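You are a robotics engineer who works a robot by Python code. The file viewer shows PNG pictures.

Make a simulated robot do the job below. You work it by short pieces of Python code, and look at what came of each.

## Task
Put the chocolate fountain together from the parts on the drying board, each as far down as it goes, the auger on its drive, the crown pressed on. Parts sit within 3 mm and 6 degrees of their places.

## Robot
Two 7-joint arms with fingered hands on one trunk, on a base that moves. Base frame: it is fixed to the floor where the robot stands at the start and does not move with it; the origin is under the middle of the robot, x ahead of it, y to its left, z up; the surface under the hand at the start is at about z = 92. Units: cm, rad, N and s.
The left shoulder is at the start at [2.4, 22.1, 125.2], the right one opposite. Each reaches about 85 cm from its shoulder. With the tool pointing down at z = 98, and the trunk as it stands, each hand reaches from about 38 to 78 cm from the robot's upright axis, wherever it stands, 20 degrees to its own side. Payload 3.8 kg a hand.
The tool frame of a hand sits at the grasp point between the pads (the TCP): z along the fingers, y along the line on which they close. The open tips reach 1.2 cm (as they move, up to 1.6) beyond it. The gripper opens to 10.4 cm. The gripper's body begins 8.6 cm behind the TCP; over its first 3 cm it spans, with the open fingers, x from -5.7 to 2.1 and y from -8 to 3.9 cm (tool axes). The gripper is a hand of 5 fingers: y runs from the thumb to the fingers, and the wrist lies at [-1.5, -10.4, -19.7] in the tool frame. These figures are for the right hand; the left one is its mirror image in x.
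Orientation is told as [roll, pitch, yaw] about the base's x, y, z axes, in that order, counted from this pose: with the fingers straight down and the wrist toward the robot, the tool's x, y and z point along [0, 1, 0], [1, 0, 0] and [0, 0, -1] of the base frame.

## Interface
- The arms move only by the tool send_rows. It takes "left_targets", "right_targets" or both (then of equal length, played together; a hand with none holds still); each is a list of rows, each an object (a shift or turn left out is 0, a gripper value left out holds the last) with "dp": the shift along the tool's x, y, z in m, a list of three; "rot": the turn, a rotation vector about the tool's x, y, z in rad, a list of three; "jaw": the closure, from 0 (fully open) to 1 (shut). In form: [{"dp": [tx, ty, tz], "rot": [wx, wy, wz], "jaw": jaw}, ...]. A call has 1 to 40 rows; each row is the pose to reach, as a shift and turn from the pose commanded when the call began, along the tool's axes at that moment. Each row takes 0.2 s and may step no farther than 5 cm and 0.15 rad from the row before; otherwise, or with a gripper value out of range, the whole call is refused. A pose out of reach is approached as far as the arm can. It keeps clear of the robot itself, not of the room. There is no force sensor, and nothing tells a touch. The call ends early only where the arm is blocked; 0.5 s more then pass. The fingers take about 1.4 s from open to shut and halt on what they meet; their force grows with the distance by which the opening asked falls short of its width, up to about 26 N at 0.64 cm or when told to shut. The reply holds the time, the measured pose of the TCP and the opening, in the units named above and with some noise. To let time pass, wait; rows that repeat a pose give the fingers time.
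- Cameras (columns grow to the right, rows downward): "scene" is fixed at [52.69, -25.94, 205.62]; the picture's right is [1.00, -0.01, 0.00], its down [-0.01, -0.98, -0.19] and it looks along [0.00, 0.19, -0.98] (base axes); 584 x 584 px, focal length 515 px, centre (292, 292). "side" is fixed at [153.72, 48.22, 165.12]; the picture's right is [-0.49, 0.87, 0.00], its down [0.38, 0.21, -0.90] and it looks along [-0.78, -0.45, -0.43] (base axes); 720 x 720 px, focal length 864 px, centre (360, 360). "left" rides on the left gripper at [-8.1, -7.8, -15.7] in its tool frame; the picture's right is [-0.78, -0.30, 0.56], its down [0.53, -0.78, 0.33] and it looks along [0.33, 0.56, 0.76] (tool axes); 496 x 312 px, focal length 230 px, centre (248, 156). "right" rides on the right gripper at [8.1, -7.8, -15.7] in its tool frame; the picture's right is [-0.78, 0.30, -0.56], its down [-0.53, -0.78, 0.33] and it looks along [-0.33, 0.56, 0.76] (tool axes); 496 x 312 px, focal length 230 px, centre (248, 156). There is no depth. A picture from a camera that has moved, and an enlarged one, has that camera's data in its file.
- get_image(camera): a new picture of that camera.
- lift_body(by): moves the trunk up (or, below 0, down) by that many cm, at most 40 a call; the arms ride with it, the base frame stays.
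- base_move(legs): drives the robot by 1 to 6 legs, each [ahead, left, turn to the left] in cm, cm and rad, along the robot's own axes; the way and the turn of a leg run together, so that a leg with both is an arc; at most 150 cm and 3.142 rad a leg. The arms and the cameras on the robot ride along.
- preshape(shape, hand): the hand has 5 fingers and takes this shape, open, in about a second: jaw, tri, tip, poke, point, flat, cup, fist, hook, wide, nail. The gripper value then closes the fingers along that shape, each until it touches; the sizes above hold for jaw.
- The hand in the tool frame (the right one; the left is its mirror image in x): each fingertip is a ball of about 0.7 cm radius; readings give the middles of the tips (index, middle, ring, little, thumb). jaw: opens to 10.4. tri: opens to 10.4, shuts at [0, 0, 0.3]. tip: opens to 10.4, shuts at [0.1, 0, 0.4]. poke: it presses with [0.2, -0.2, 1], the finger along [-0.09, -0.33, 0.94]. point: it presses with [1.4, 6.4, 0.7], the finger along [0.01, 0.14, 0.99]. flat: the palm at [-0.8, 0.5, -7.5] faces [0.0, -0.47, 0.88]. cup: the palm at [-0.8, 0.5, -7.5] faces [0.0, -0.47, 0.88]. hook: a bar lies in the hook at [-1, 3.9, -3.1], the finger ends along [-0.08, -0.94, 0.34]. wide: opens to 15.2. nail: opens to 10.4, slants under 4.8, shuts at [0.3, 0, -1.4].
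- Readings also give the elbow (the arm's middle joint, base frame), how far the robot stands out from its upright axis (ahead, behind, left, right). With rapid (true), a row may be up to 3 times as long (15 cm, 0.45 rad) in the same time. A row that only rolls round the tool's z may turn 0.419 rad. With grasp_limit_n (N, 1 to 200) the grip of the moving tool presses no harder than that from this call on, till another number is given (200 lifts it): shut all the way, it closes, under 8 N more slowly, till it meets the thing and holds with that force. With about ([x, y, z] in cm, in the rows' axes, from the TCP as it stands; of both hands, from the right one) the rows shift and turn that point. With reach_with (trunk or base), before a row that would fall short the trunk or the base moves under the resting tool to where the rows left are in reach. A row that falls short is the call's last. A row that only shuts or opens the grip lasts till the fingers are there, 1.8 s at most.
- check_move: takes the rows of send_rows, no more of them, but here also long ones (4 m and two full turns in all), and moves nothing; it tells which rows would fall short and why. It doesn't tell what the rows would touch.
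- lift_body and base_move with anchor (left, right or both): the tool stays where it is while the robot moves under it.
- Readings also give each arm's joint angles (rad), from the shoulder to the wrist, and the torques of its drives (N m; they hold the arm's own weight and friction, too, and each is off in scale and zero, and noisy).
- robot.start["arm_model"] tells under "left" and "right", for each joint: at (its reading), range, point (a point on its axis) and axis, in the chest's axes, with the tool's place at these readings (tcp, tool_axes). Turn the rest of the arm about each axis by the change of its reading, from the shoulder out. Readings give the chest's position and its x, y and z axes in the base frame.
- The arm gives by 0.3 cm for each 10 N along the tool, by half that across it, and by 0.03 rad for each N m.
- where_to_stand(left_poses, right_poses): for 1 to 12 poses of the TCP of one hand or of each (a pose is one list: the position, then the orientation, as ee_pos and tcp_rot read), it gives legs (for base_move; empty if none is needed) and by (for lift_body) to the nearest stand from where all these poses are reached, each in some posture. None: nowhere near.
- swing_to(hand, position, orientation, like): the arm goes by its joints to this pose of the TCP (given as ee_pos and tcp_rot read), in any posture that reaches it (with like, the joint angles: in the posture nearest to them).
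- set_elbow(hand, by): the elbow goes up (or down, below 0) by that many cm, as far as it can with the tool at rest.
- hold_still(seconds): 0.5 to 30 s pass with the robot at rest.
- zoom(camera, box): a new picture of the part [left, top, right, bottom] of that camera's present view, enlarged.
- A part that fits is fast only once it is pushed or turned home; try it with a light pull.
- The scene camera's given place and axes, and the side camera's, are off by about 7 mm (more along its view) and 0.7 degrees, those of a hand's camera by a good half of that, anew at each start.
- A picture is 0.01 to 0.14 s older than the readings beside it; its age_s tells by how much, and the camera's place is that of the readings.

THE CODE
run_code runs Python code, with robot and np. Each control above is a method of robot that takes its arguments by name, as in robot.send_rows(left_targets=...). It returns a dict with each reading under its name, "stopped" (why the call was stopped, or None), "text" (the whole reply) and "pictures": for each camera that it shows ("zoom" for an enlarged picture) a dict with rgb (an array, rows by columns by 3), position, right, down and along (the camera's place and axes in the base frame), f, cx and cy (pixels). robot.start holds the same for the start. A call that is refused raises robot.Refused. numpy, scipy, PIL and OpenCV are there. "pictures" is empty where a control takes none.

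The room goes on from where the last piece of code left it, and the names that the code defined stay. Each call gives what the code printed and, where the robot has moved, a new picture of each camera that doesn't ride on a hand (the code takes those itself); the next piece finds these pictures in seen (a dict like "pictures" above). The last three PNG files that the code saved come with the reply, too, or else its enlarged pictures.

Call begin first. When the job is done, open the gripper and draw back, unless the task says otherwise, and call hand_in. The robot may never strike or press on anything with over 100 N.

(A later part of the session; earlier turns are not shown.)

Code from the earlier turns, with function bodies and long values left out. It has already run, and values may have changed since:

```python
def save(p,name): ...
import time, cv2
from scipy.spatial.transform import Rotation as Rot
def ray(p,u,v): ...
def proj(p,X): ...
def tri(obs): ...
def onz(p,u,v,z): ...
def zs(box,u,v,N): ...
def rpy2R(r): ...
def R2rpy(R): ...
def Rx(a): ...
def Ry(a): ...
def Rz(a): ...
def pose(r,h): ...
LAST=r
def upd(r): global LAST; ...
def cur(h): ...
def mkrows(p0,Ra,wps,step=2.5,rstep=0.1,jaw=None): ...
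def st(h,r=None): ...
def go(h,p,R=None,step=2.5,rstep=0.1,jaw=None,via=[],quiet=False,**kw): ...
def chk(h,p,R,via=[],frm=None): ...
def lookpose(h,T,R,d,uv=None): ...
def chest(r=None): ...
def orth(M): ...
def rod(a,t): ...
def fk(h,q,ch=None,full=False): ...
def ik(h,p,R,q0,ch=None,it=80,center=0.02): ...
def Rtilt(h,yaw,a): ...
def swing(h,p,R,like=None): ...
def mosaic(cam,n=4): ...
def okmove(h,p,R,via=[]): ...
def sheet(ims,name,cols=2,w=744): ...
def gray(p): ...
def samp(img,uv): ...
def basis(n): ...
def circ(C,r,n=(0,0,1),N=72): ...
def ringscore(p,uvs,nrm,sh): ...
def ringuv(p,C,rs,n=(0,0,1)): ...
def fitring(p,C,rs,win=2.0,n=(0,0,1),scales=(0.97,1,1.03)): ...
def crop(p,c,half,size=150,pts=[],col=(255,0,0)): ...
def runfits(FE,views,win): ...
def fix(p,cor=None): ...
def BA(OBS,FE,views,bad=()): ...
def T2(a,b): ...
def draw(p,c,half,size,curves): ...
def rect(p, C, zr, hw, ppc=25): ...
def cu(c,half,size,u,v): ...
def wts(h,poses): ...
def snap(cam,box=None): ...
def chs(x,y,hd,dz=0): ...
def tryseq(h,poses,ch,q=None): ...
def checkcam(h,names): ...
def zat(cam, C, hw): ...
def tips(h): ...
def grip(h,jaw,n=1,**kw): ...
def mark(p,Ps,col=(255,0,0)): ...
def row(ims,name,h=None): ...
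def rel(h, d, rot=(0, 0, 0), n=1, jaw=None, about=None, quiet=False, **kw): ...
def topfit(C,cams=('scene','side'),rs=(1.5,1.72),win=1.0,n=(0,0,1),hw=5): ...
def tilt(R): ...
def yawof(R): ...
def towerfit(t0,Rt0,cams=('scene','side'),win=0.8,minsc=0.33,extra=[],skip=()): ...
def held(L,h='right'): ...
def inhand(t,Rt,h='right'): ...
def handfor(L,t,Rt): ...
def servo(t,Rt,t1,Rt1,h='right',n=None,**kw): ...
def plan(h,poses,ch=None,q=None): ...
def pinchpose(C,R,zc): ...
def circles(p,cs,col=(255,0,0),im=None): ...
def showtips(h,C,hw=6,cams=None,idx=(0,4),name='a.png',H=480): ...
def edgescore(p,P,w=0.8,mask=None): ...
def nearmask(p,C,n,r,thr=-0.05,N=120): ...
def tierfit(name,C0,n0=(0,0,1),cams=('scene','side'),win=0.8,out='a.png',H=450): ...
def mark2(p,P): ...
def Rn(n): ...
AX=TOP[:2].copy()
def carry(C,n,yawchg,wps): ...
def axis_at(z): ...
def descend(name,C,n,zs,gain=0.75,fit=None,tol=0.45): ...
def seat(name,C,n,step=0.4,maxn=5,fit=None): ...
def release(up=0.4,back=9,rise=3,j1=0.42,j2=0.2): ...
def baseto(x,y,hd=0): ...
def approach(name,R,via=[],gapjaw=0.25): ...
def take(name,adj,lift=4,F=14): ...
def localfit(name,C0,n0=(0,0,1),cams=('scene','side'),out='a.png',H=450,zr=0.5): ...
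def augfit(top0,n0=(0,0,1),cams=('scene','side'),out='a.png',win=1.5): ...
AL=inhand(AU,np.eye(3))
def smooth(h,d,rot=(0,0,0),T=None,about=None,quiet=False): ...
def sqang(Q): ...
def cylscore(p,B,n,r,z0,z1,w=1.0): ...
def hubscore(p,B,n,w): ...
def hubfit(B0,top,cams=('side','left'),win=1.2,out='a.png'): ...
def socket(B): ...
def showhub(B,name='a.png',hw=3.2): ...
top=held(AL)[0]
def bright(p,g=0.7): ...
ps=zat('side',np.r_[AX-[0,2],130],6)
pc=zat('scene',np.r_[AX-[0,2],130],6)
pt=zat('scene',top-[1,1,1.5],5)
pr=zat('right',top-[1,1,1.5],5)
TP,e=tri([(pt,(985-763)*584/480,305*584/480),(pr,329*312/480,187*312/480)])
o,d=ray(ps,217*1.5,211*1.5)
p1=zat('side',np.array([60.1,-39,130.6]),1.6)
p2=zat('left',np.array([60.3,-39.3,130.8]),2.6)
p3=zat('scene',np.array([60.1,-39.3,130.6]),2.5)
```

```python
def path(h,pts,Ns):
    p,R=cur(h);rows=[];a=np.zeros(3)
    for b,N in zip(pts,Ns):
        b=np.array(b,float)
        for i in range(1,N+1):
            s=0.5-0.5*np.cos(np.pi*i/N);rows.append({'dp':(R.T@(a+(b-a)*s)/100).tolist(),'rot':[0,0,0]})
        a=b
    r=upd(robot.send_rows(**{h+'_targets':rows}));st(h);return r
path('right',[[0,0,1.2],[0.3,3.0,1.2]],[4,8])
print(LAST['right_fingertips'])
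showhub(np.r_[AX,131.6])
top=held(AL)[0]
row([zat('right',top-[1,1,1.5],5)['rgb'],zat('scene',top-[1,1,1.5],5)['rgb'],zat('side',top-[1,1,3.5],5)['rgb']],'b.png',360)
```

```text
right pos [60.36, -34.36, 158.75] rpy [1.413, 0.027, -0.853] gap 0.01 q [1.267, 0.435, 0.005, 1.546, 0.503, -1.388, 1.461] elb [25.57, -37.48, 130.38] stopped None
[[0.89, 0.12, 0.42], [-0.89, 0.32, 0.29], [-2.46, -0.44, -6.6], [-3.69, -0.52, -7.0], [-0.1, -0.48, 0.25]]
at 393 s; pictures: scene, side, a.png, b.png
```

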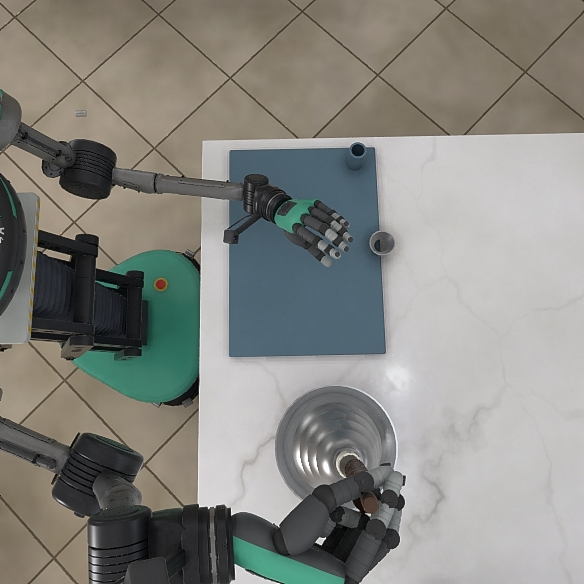

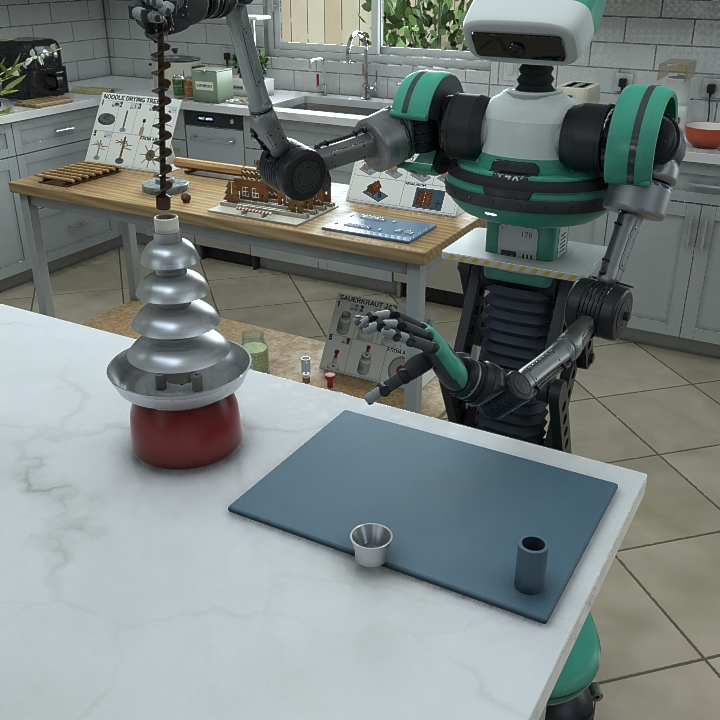

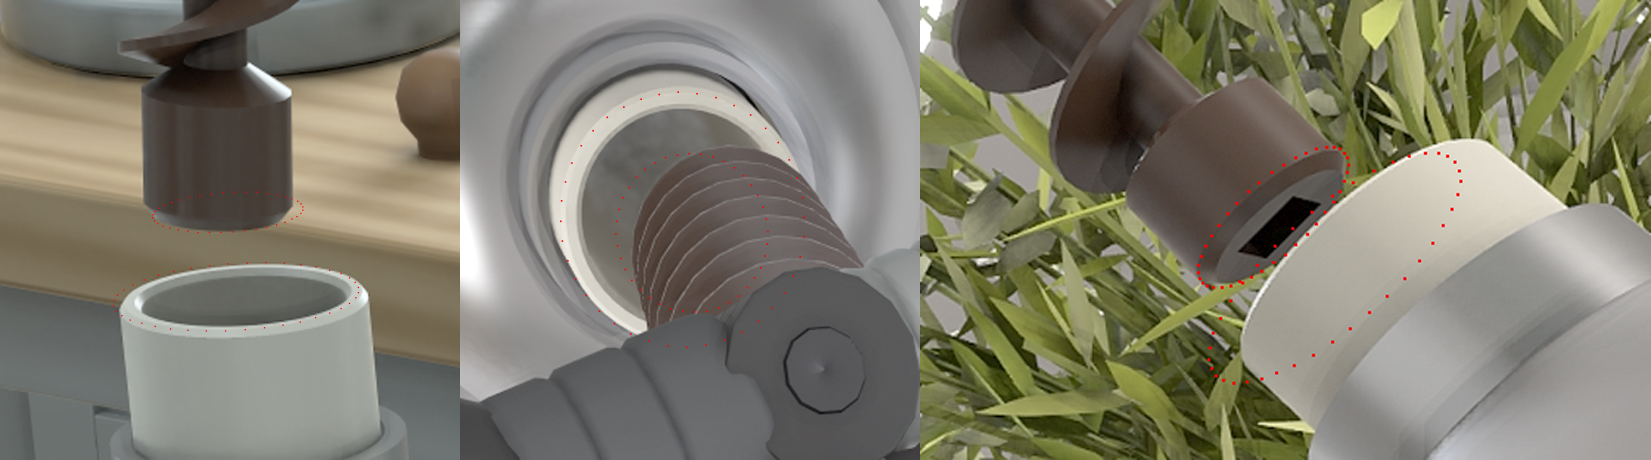

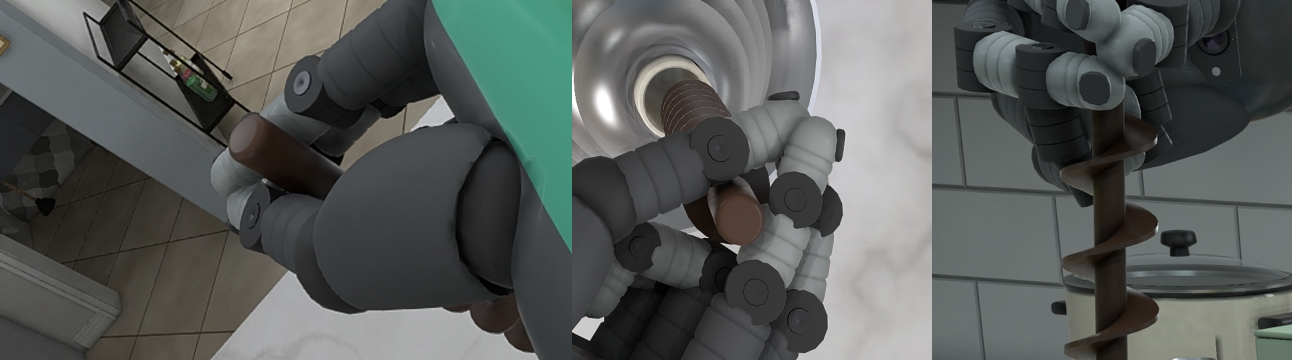

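```python
pl=zat('left',np.r_[AX,131.5],3.2);k=312/460
Q=np.array([onz(pl,(u-920)*k,v*k,131.7) for u,v in [(1238,250),(1290,196),(1320,205),(1268,260)]]);print('socket',sqang(Q))
path('right',[[-0.4,-0.13,-0.3]],[4])
showhub(np.r_[AX,131.3])
```

```text
edges [0.825 0.813 0.845 0.845] [-162.088  -75.606   15.638  105.864]
socket 15.951112974712407
right pos [59.86, -34.37, 158.51] rpy [1.413, 0.027, -0.853] gap 0.01 q [1.251, 0.44, 0.012, 1.571, 0.506, -1.396, 1.464] elb [25.58, -37.92, 130.39] stopped None
at 394 s; pictures: scene, side, a.png
```

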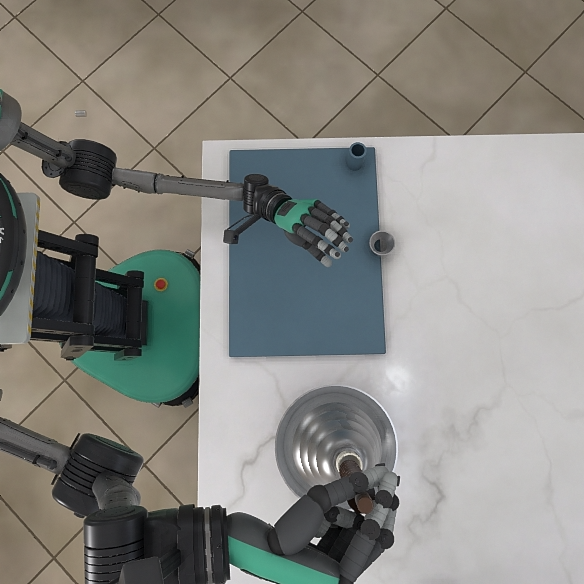

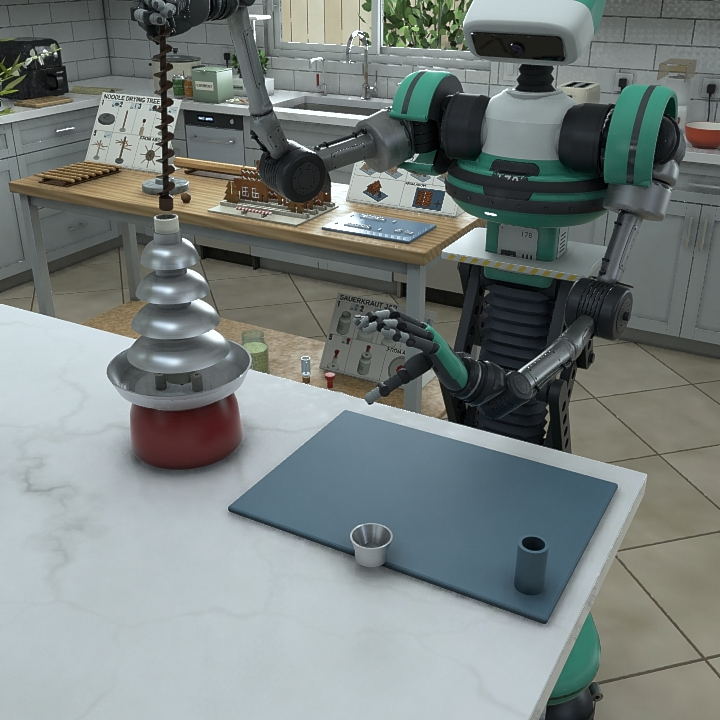

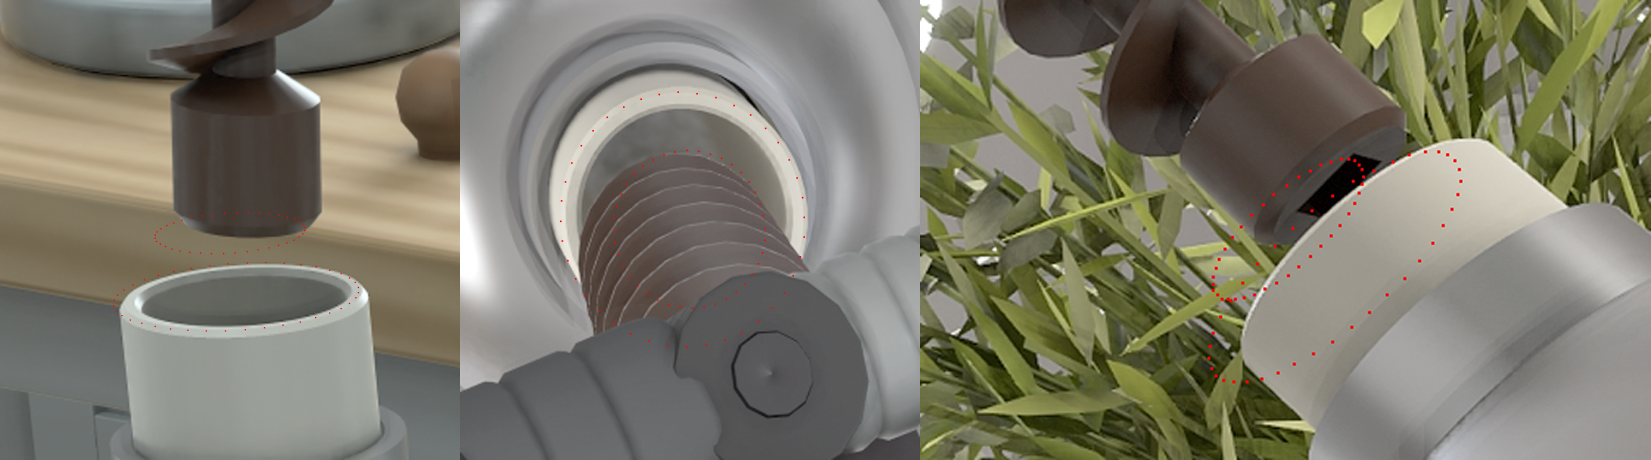

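```python
path('right',[[0.17,0,-0.3],[0.17,0,-2.3]],[3,6])
showhub(np.r_[AX,130.6])
top=held(AL)[0]
pt=zat('scene',top-[1,1,1.5],5);pr=zat('right',top-[1,1,1.5],5)
row([pr['rgb'],pt['rgb'],zat('side',top-[1,1,2.5],5)['rgb']],'b.png',400)
```

```text
right pos [59.99, -34.52, 156.32] rpy [1.414, 0.027, -0.853] gap 0.01 q [1.173, 0.44, 0.035, 1.621, 0.51, -1.374, 1.463] elb [24.96, -38.06, 128.29] stopped None
at 396 s; pictures: scene, side, a.png, b.png
```

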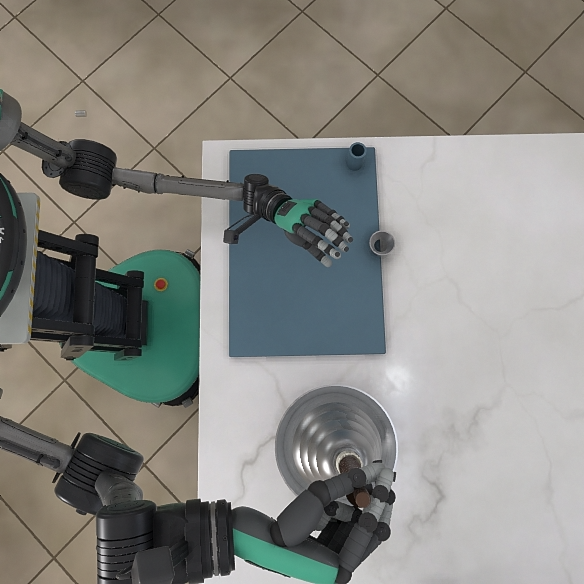

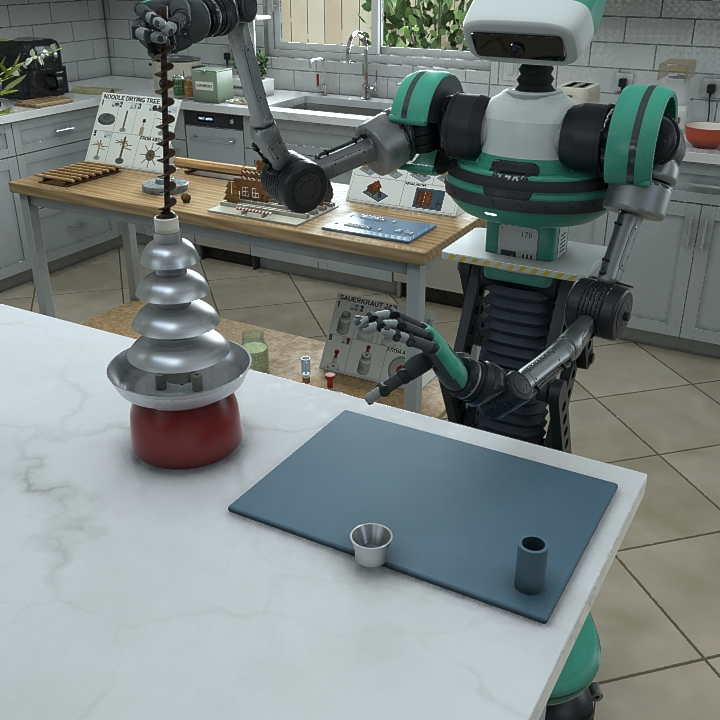

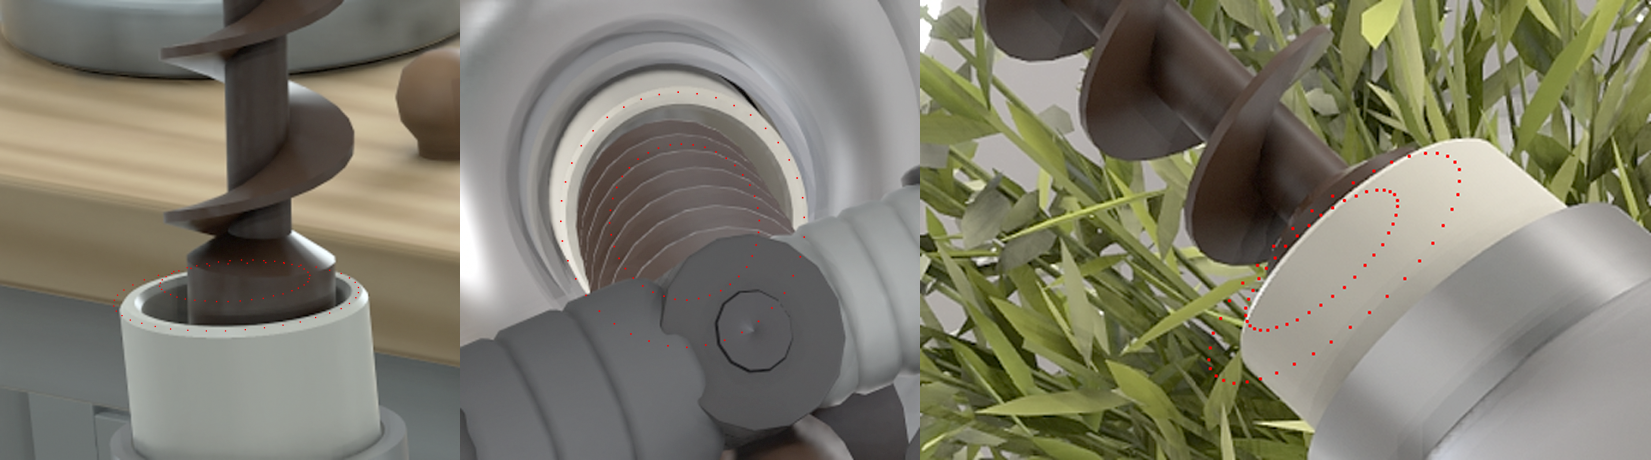

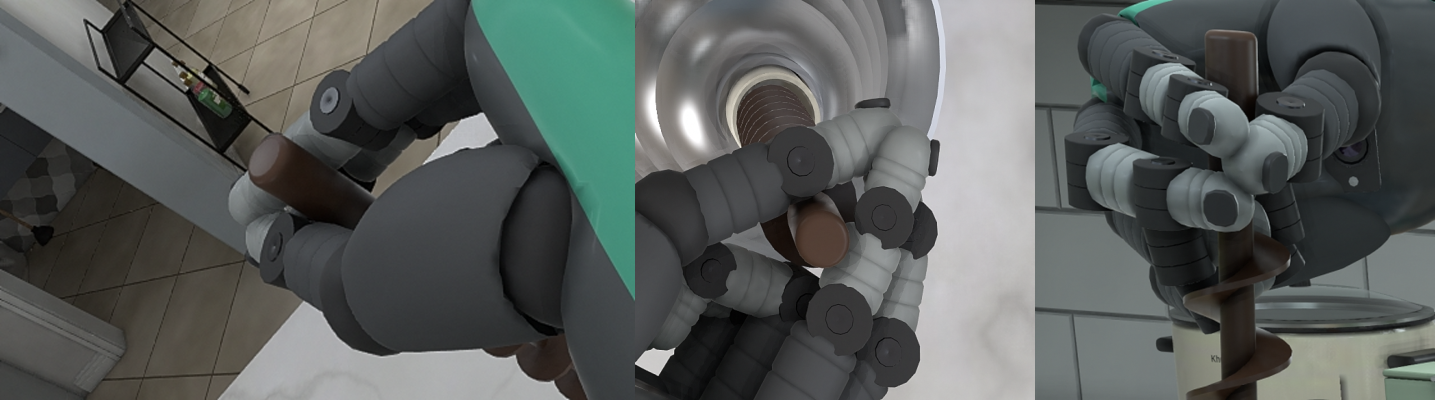

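```python
ps=zat('side',top-[1,1,2.5],5)
TP,e=tri([(pt,187*584/400,237*584/400),(ps,196*720/400,33*720/400)]);print(TP,e)
AL=inhand(TP,np.eye(3))
B=np.r_[AX+[-0.15,0.1],TP[2]-30.0];n=(TP-B)/np.linalg.norm(TP-B);print(np.degrees(n[:2]))
smooth('right',[0.12,-0.08,0],np.degrees(Rot.from_matrix(Rn(n).T).as_rotvec()),T=8,about=B)
top=held(AL)[0];print(top)
def showtop(name='b.png',H=400):
    top=held(AL)[0];ims=[]
    for c in('side','scene'):
        p=zat(c,top-[0,0,1.5],5);ims.append(mark2(p,circ(np.r_[AX,top[2]],0.6,N=24)))
    ims.append(zat('right',top-[0,0,1.5],5)['rgb']);row(ims,name,H)
showhub(np.r_[AX,130.6]);showtop()
```

```text
[ 58.269 -35.79  159.029] [0.036 0.036]
[-3.214  2.776]
right pos [61.65, -35.86, 156.21] rpy [1.4, 0.094, -0.858] gap 0.01 q [1.237, 0.436, 0.03, 1.504, 0.513, -1.384, 1.463] elb [25.34, -38.04, 129.92] stopped None
[ 60.072 -37.236 158.954]
at 398 s; pictures: scene, side, a.png, b.png
```

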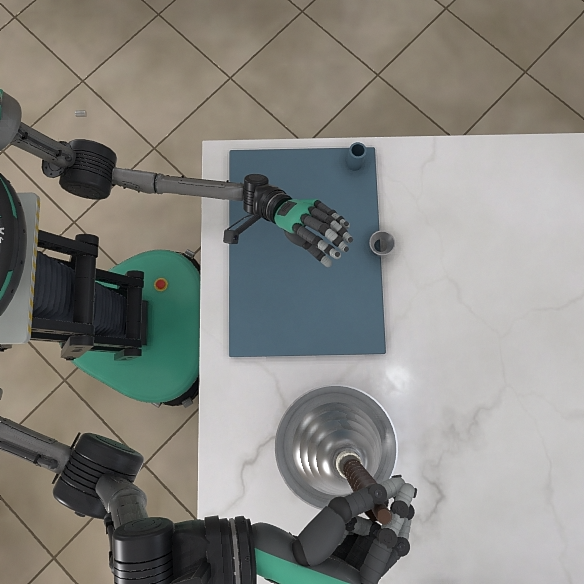

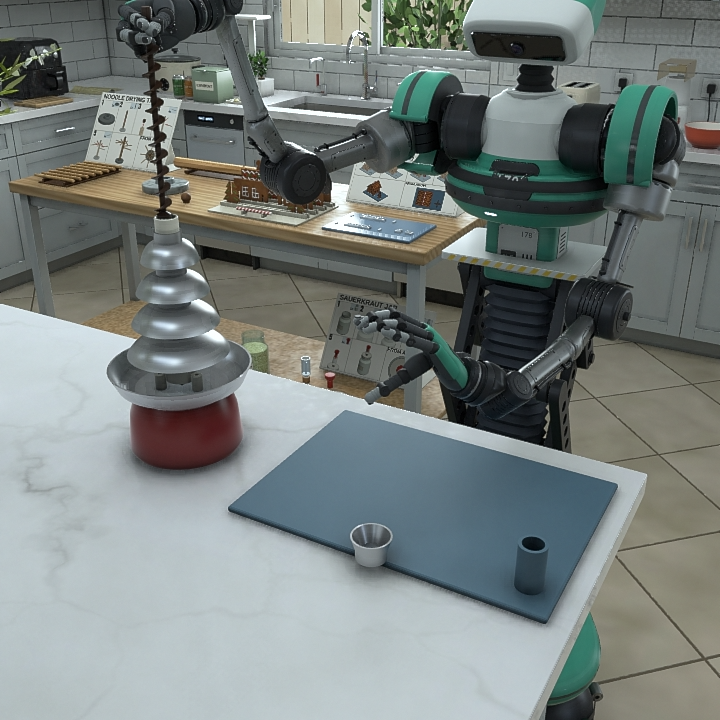

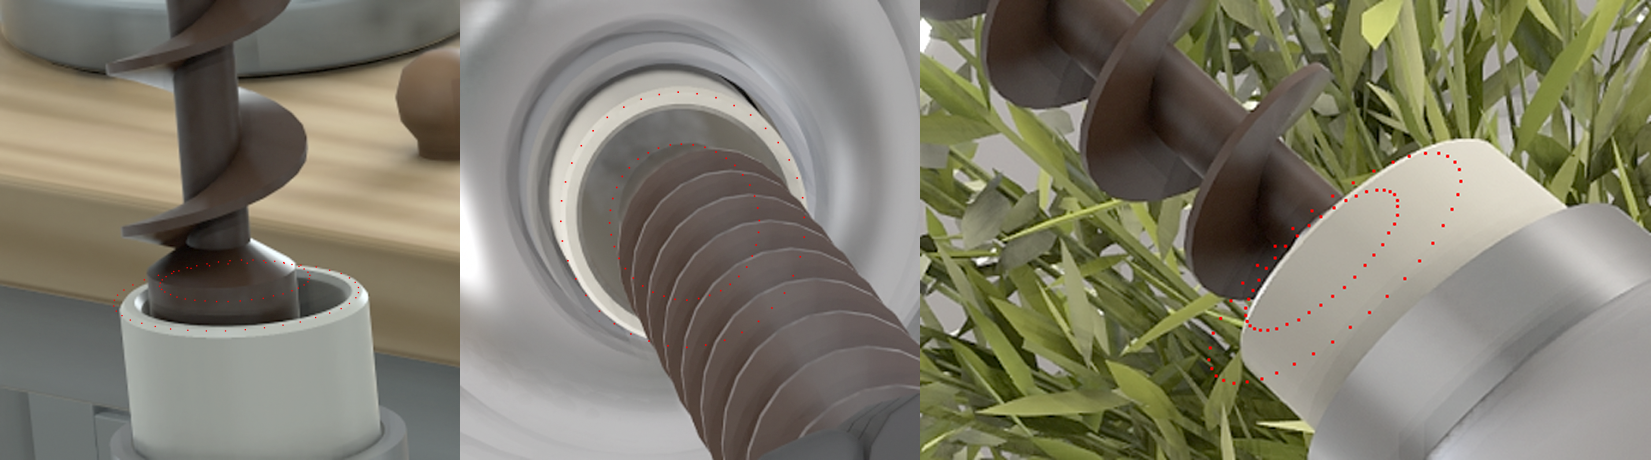

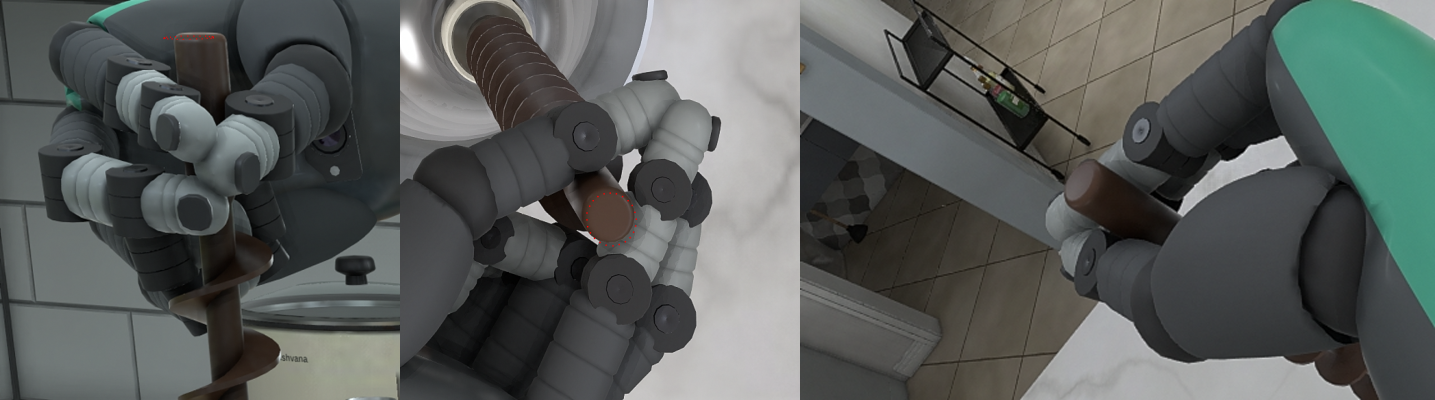

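```python
path('right',[[-0.2,0.15,0],[-0.2,0.15,-0.6]],[2,3])
showhub(np.r_[AX,130.6])
```

```text
right pos [61.51, -35.67, 155.58] rpy [1.4, 0.094, -0.858] gap 0.01 q [1.213, 0.436, 0.037, 1.529, 0.513, -1.384, 1.466] elb [25.39, -37.97, 129.03] stopped None
at 399 s; pictures: scene, side, a.png
```

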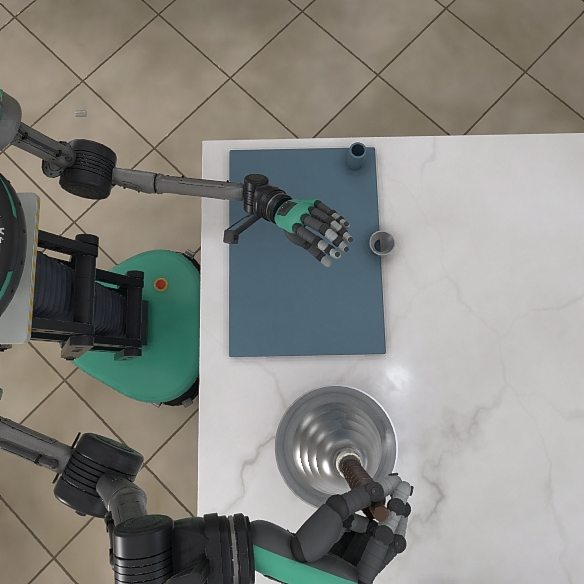

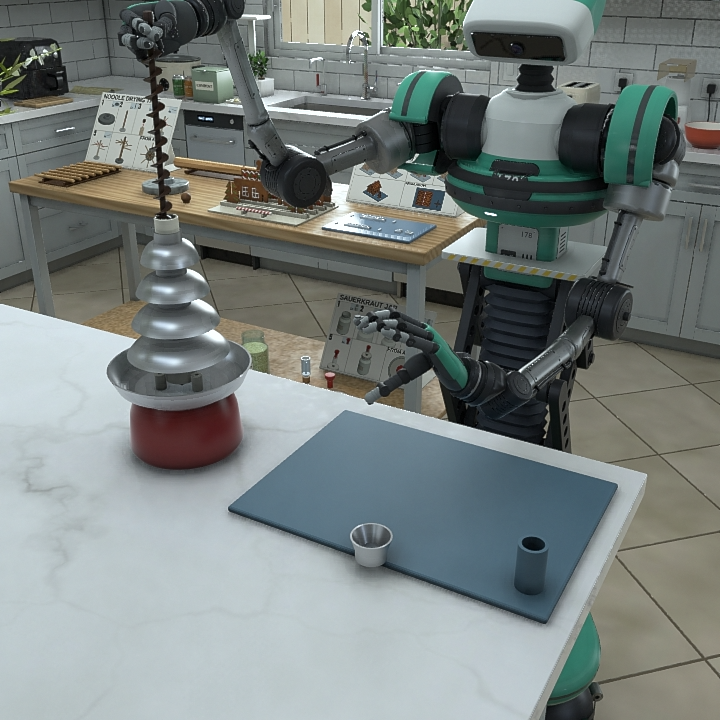

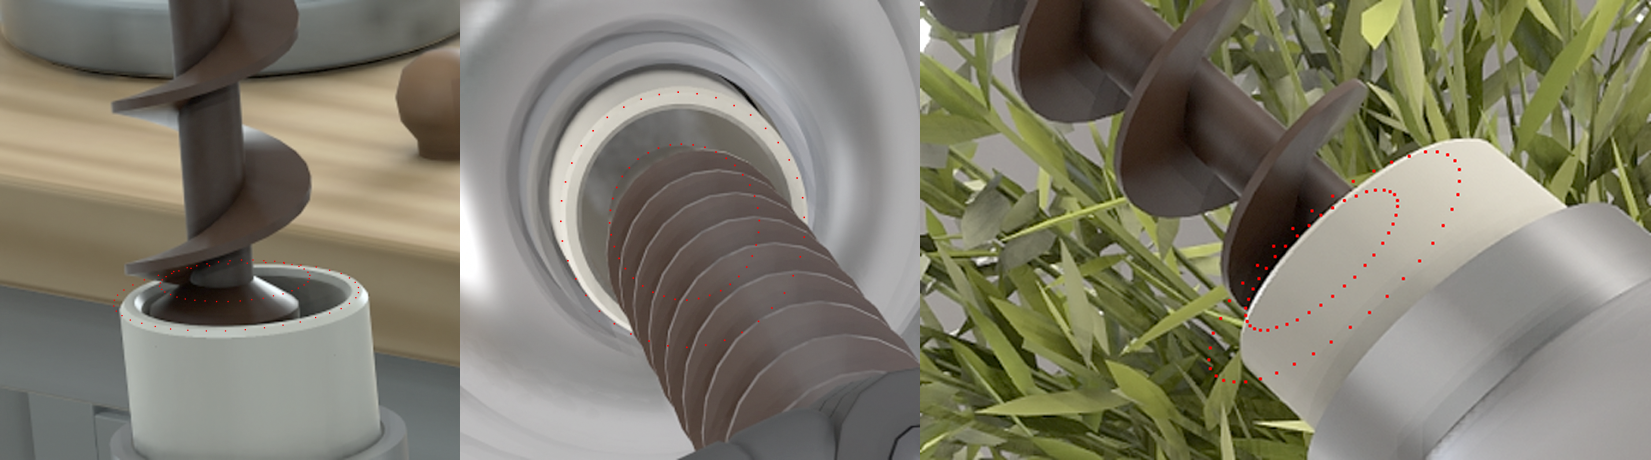

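```python
path('right',[[-0.07,0.26,0],[-0.07,0.26,0]],[2,2])
p_=zat('side',np.r_[AX,131.5],3.2);im0=bright(p_)
path('right',[[0,0,-1.2]],[4])
showhub(np.r_[AX,130.6]);row([im0],'b.png',300)
```

```text
right pos [61.62, -35.42, 155.78] rpy [1.402, 0.094, -0.858] gap 0.01 q [1.213, 0.445, 0.023, 1.532, 0.52, -1.381, 1.482] elb [25.18, -38.33, 129.3] stopped None
right pos [61.45, -35.54, 154.53] rpy [1.402, 0.094, -0.858] gap 0.01 q [1.171, 0.447, 0.035, 1.562, 0.522, -1.37, 1.482] elb [24.72, -38.32, 128.05] stopped None
at 401 s; pictures: scene, side, a.png, b.png
```

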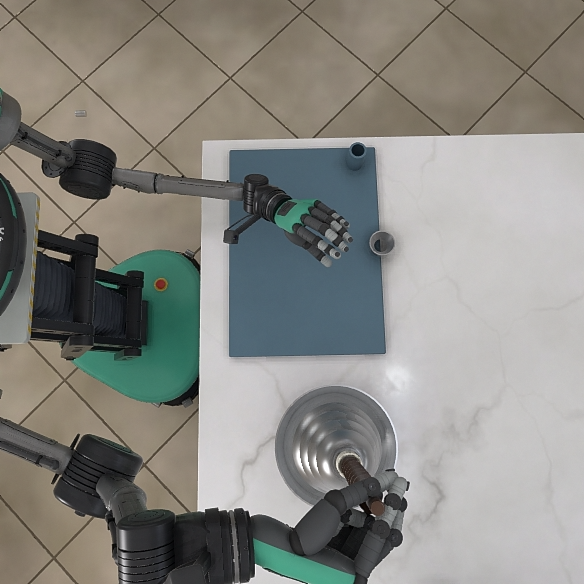

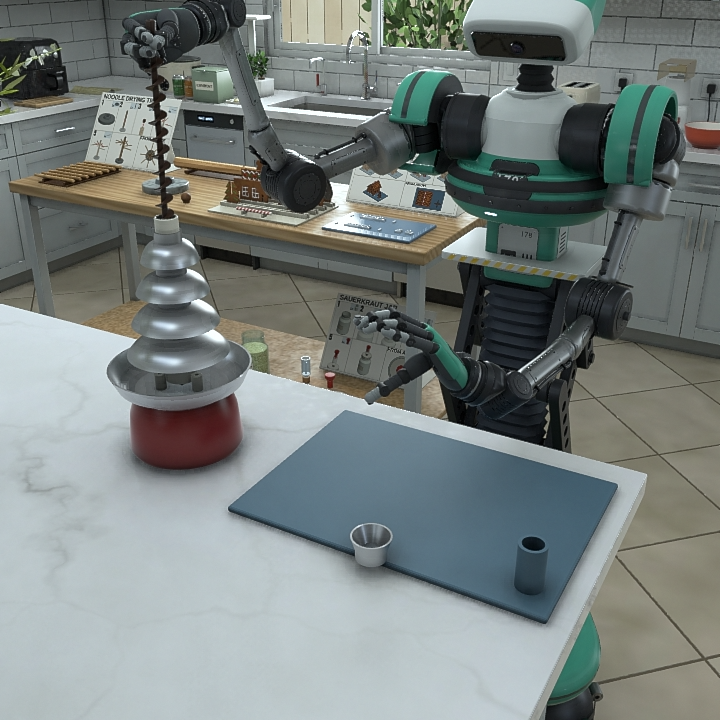

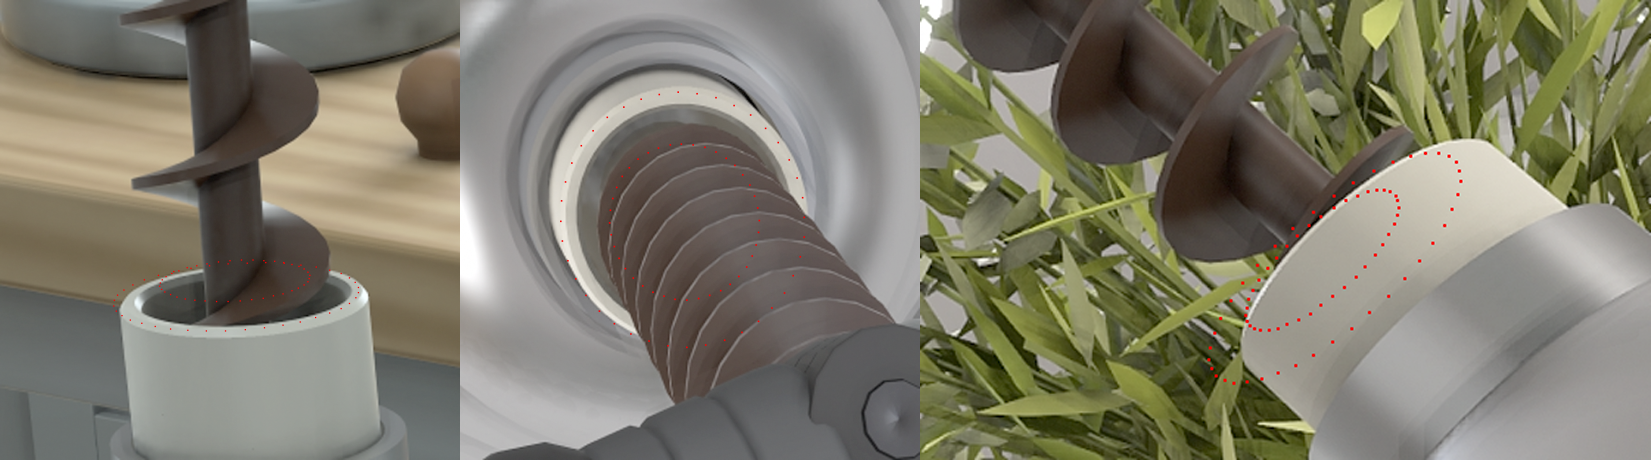

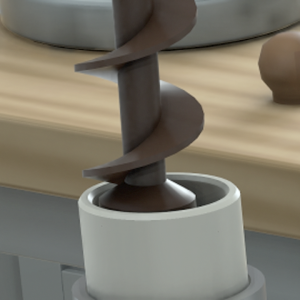

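```python
top=held(AL)[0];pz=snap('right');c=proj(pz,top);BOX=[c[0]-42,c[1]-26,c[0]+42,c[1]+27]
def topinhand():
    a=np.asarray(snap('right',BOX)['rgb']).astype(float);m=(a[...,0]>1.25*a[...,1])&(a[...,0]>1.35*a[...,2])&(a[...,0]>25)
    m=cv2.morphologyEx(m.astype(np.uint8),cv2.MORPH_OPEN,np.ones((5,5)));y,x=np.nonzero(m)
    s=-0.8*x-0.6*y;k=s>s.max()-25;return np.array([x[k].mean(),y[k].mean()])/75
ref=topinhand();print(ref,top)
M=np.r_[AX,130.5];tp=top+[0.0,0.1,0];n=(tp-M)/np.linalg.norm(tp-M);print(np.degrees(n[:2]))
smooth('right',[0,0.06,0],np.degrees(Rot.from_matrix(Rn(n).T).as_rotvec()),T=3,about=M)
for dz in (1.5,2.5,3):
    path('right',[[0,0,-dz]],[int(dz/0.45)+1]);d=topinhand()-ref;print('slip',d,held(AL)[0])
    if np.linalg.norm(d)>0.25: break
showhub(np.r_[AX,130.6]);showtop()
```

```text
[3.802 2.451] [ 59.868 -36.92  157.27 ]
[-0.511  1.13 ]
right pos [61.6, -35.74, 154.41] rpy [1.404, 0.122, -0.852] gap 0.01 q [1.183, 0.445, 0.042, 1.538, 0.532, -1.381, 1.484] elb [24.7, -38.17, 128.41] stopped None
right pos [61.72, -35.88, 153.01] rpy [1.404, 0.122, -0.852] gap 0.01 q [1.134, 0.445, 0.058, 1.569, 0.536, -1.365, 1.482] elb [24.64, -38.28, 127.5] stopped None
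slip [0.048 0.004] [ 60.192 -37.33  155.744]
right pos [61.71, -35.85, 150.56] rpy [1.404, 0.122, -0.852] gap 0.01 q [1.051, 0.442, 0.08, 1.618, 0.536, -1.337, 1.48] elb [23.78, -38.28, 125.21] stopped None
slip [ 0.014 -0.014] [ 60.182 -37.3   153.294]
right pos [61.62, -35.85, 147.46] rpy [1.404, 0.122, -0.852] gap 0.01 q [0.955, 0.435, 0.108, 1.672, 0.539, -1.3, 1.473] elb [22.61, -37.93, 123.12] stopped None
slip [ 0.018 -0.031] [ 60.092 -37.3   150.194]
at 406 s; pictures: scene, side, a.png, b.png
```

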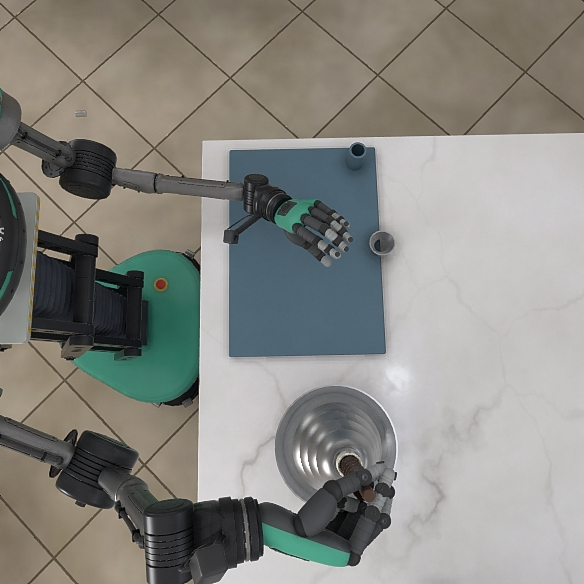

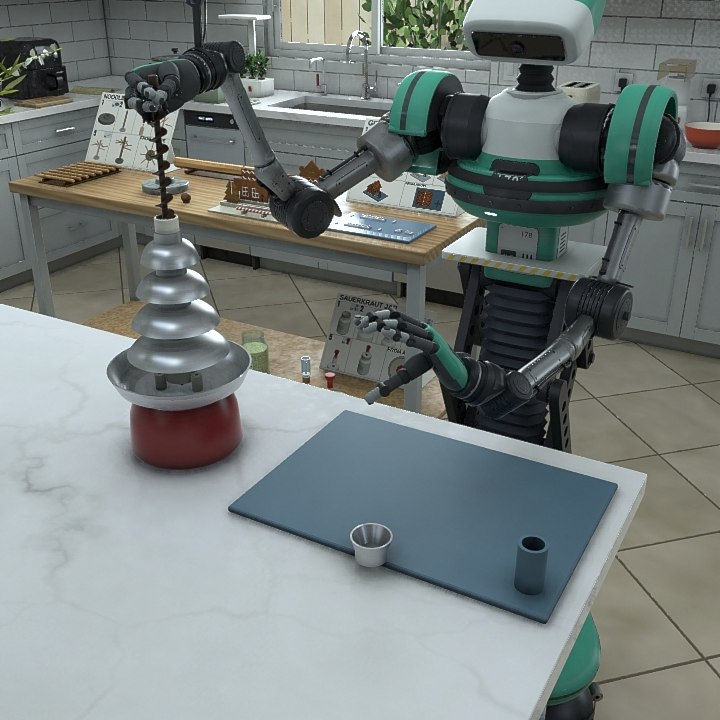

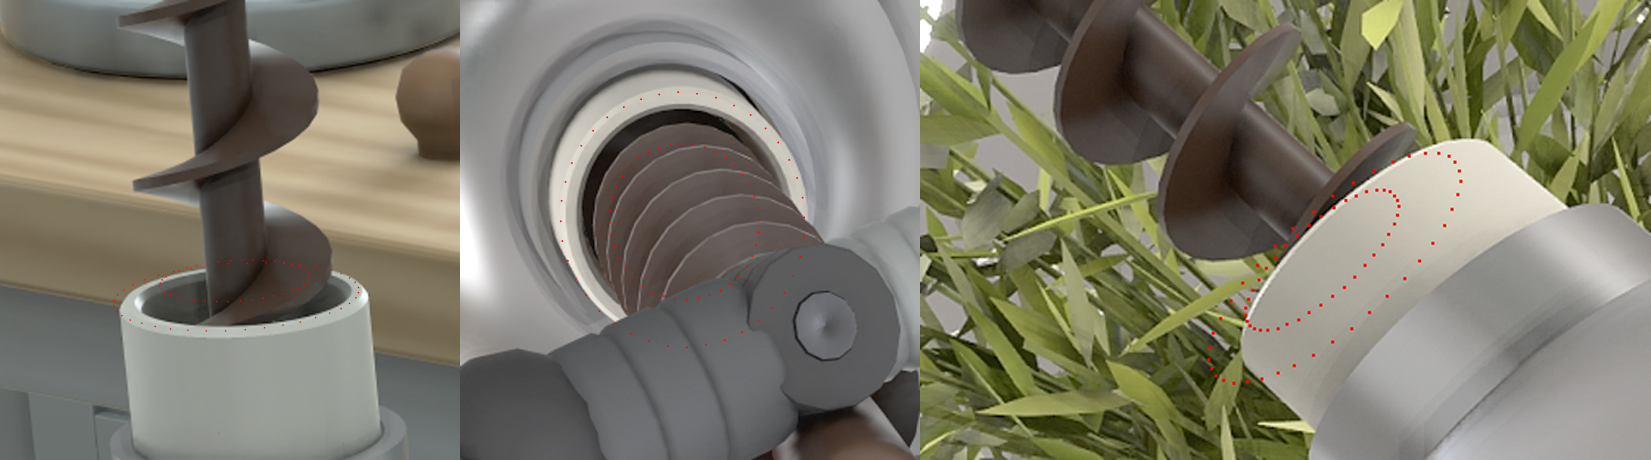

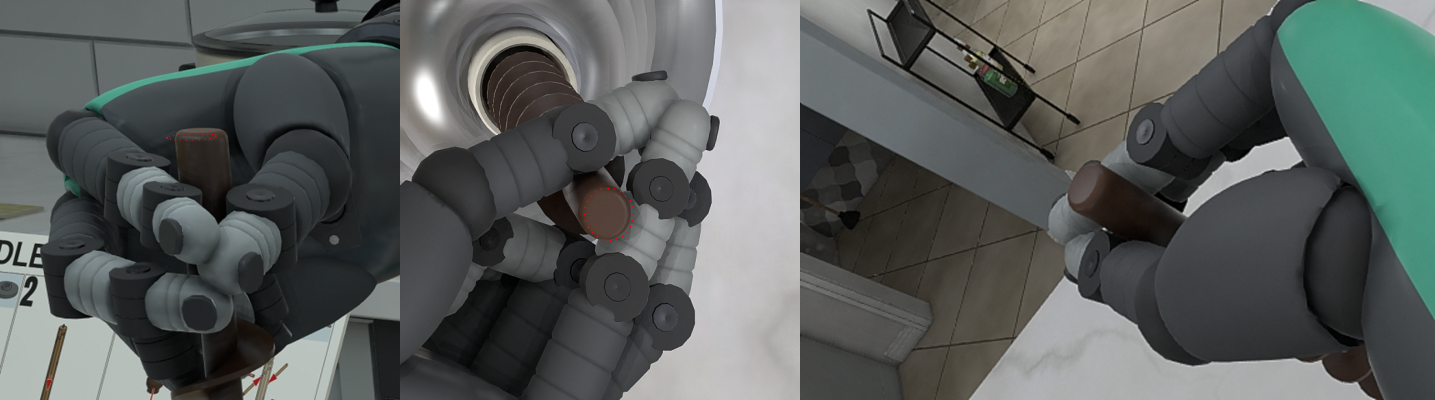

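```python
for dz,dyaw in ((2.5,-5),(2.5,-5),(2.5,-5),(2.5,-5.5)):
    top=held(AL)[0];c=0.6*(AX+[0.06,-0.04]-top[:2])
    smooth('right',np.r_[c,-dz],(0,0,dyaw),T=7,about=top);d=topinhand()-ref;print('slip',d,held(AL)[0])
    if np.linalg.norm(d)>0.3: break
showtop(H=480)
row([bright(zat('side',np.r_[AX,135],8),0.6),bright(zat('left',np.r_[AX,135],8),0.6)],'a.png',480)
```

```text
right pos [61.79, -36.01, 144.95] rpy [1.406, 0.123, -0.941] gap 0.01 q [0.869, 0.412, 0.101, 1.742, 0.421, -1.269, 1.552] elb [21.45, -37.75, 120.56] stopped None
slip [-3.747 -2.08 ] [ 60.136 -37.324 147.68 ]
at 408 s; pictures: scene, side, b.png, a.png
```

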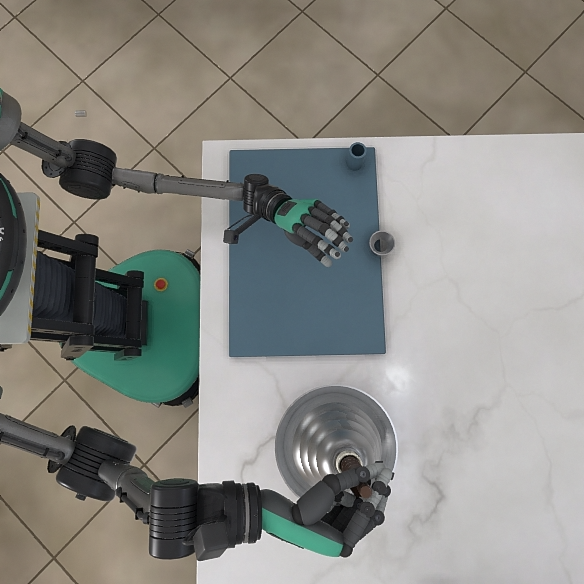

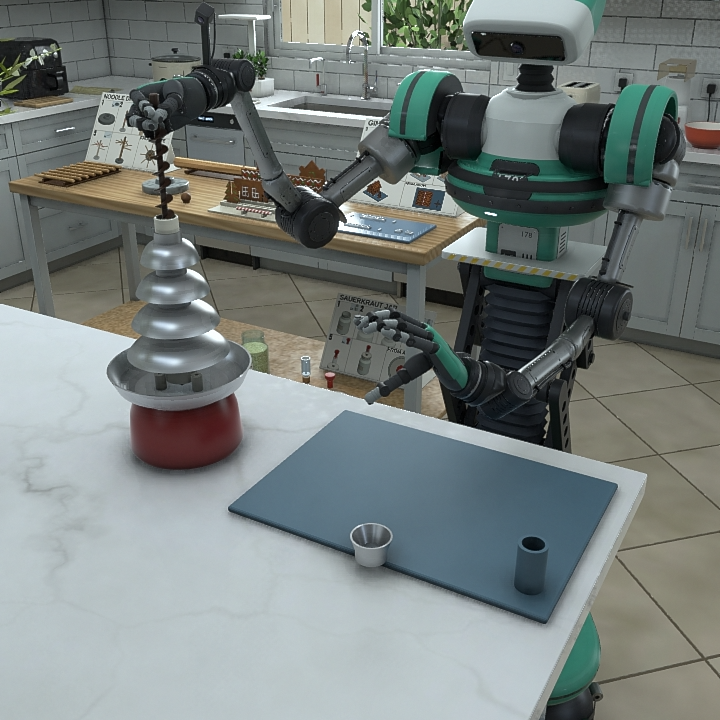

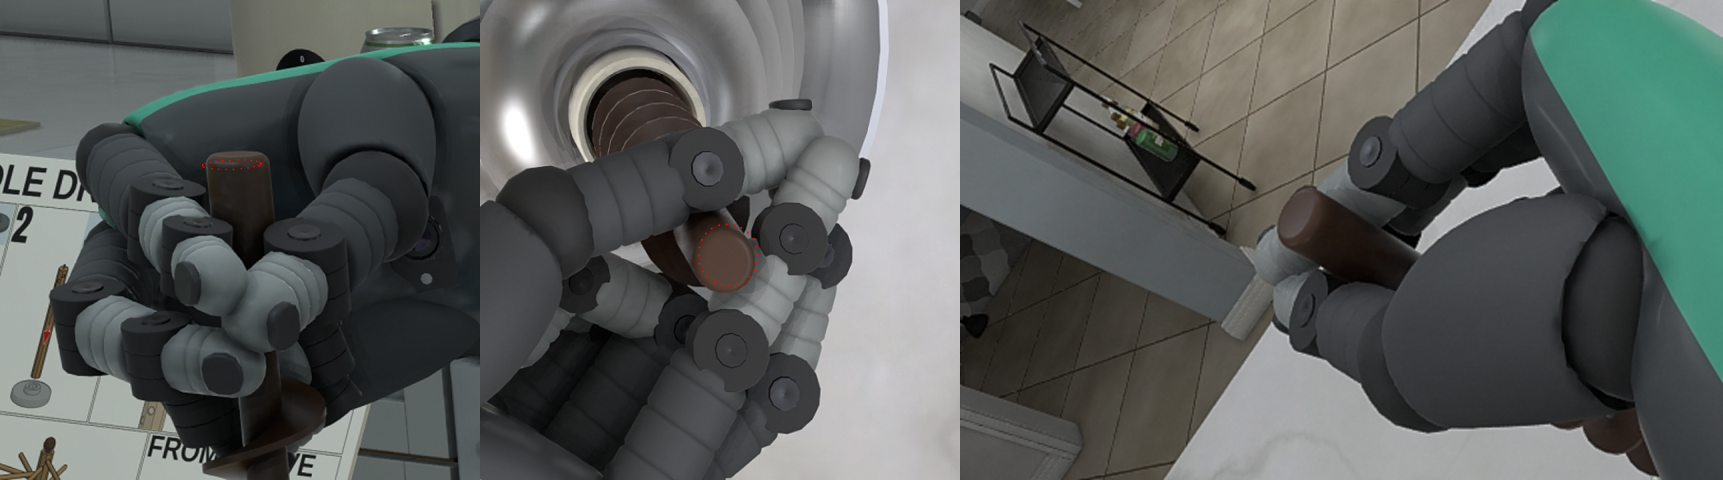

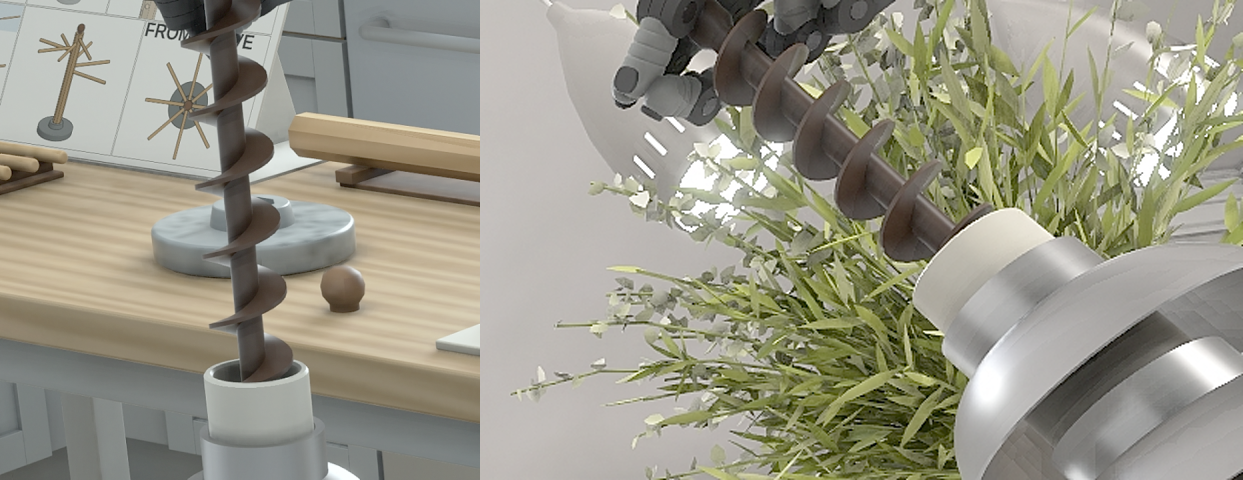

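```python
def topinhand():
    a=np.asarray(snap('right',BOX)['rgb']).astype(float);m=(a[...,0]>1.25*a[...,1])&(a[...,0]>1.35*a[...,2])&(a[...,0]>25)
    m=cv2.morphologyEx(m.astype(np.uint8),cv2.MORPH_OPEN,np.ones((9,9)));k,lab,stt,_=cv2.connectedComponentsWithStats(m);y,x=np.nonzero(lab==1+stt[1:,4].argmax())
    s=-0.8*x-0.6*y;k=s>s.max()-25;return np.array([x[k].mean(),y[k].mean()])/75
print(topinhand()-ref)
for dz,dyaw in ((2.7,-5),(2.7,-5),(2.7,-5.5)):
    top=held(AL)[0];c=0.6*(AX+[0.06,-0.04]-top[:2])
    smooth('right',np.r_[c,-dz],(0,0,dyaw),T=7,about=top);d=topinhand()-ref;print('slip',d,held(AL)[0])
    if np.linalg.norm(d)>0.3: break
showtop(H=420)
row([bright(zat('side',np.r_[AX,133.5],6.5),0.6),bright(zat('left',np.r_[AX,133.5],6.5),0.6)],'a.png',520)
```

```text
[ 0.203 -0.081]
right pos [61.95, -36.28, 142.36] rpy [1.404, 0.124, -1.027] gap 0.01 q [0.785, 0.398, 0.082, 1.794, 0.302, -1.23, 1.634] elb [20.29, -37.31, 118.7] stopped None
slip [ 0.264 -0.161] [ 60.196 -37.447 145.094]
at 410 s; pictures: scene, side, b.png, a.png
```

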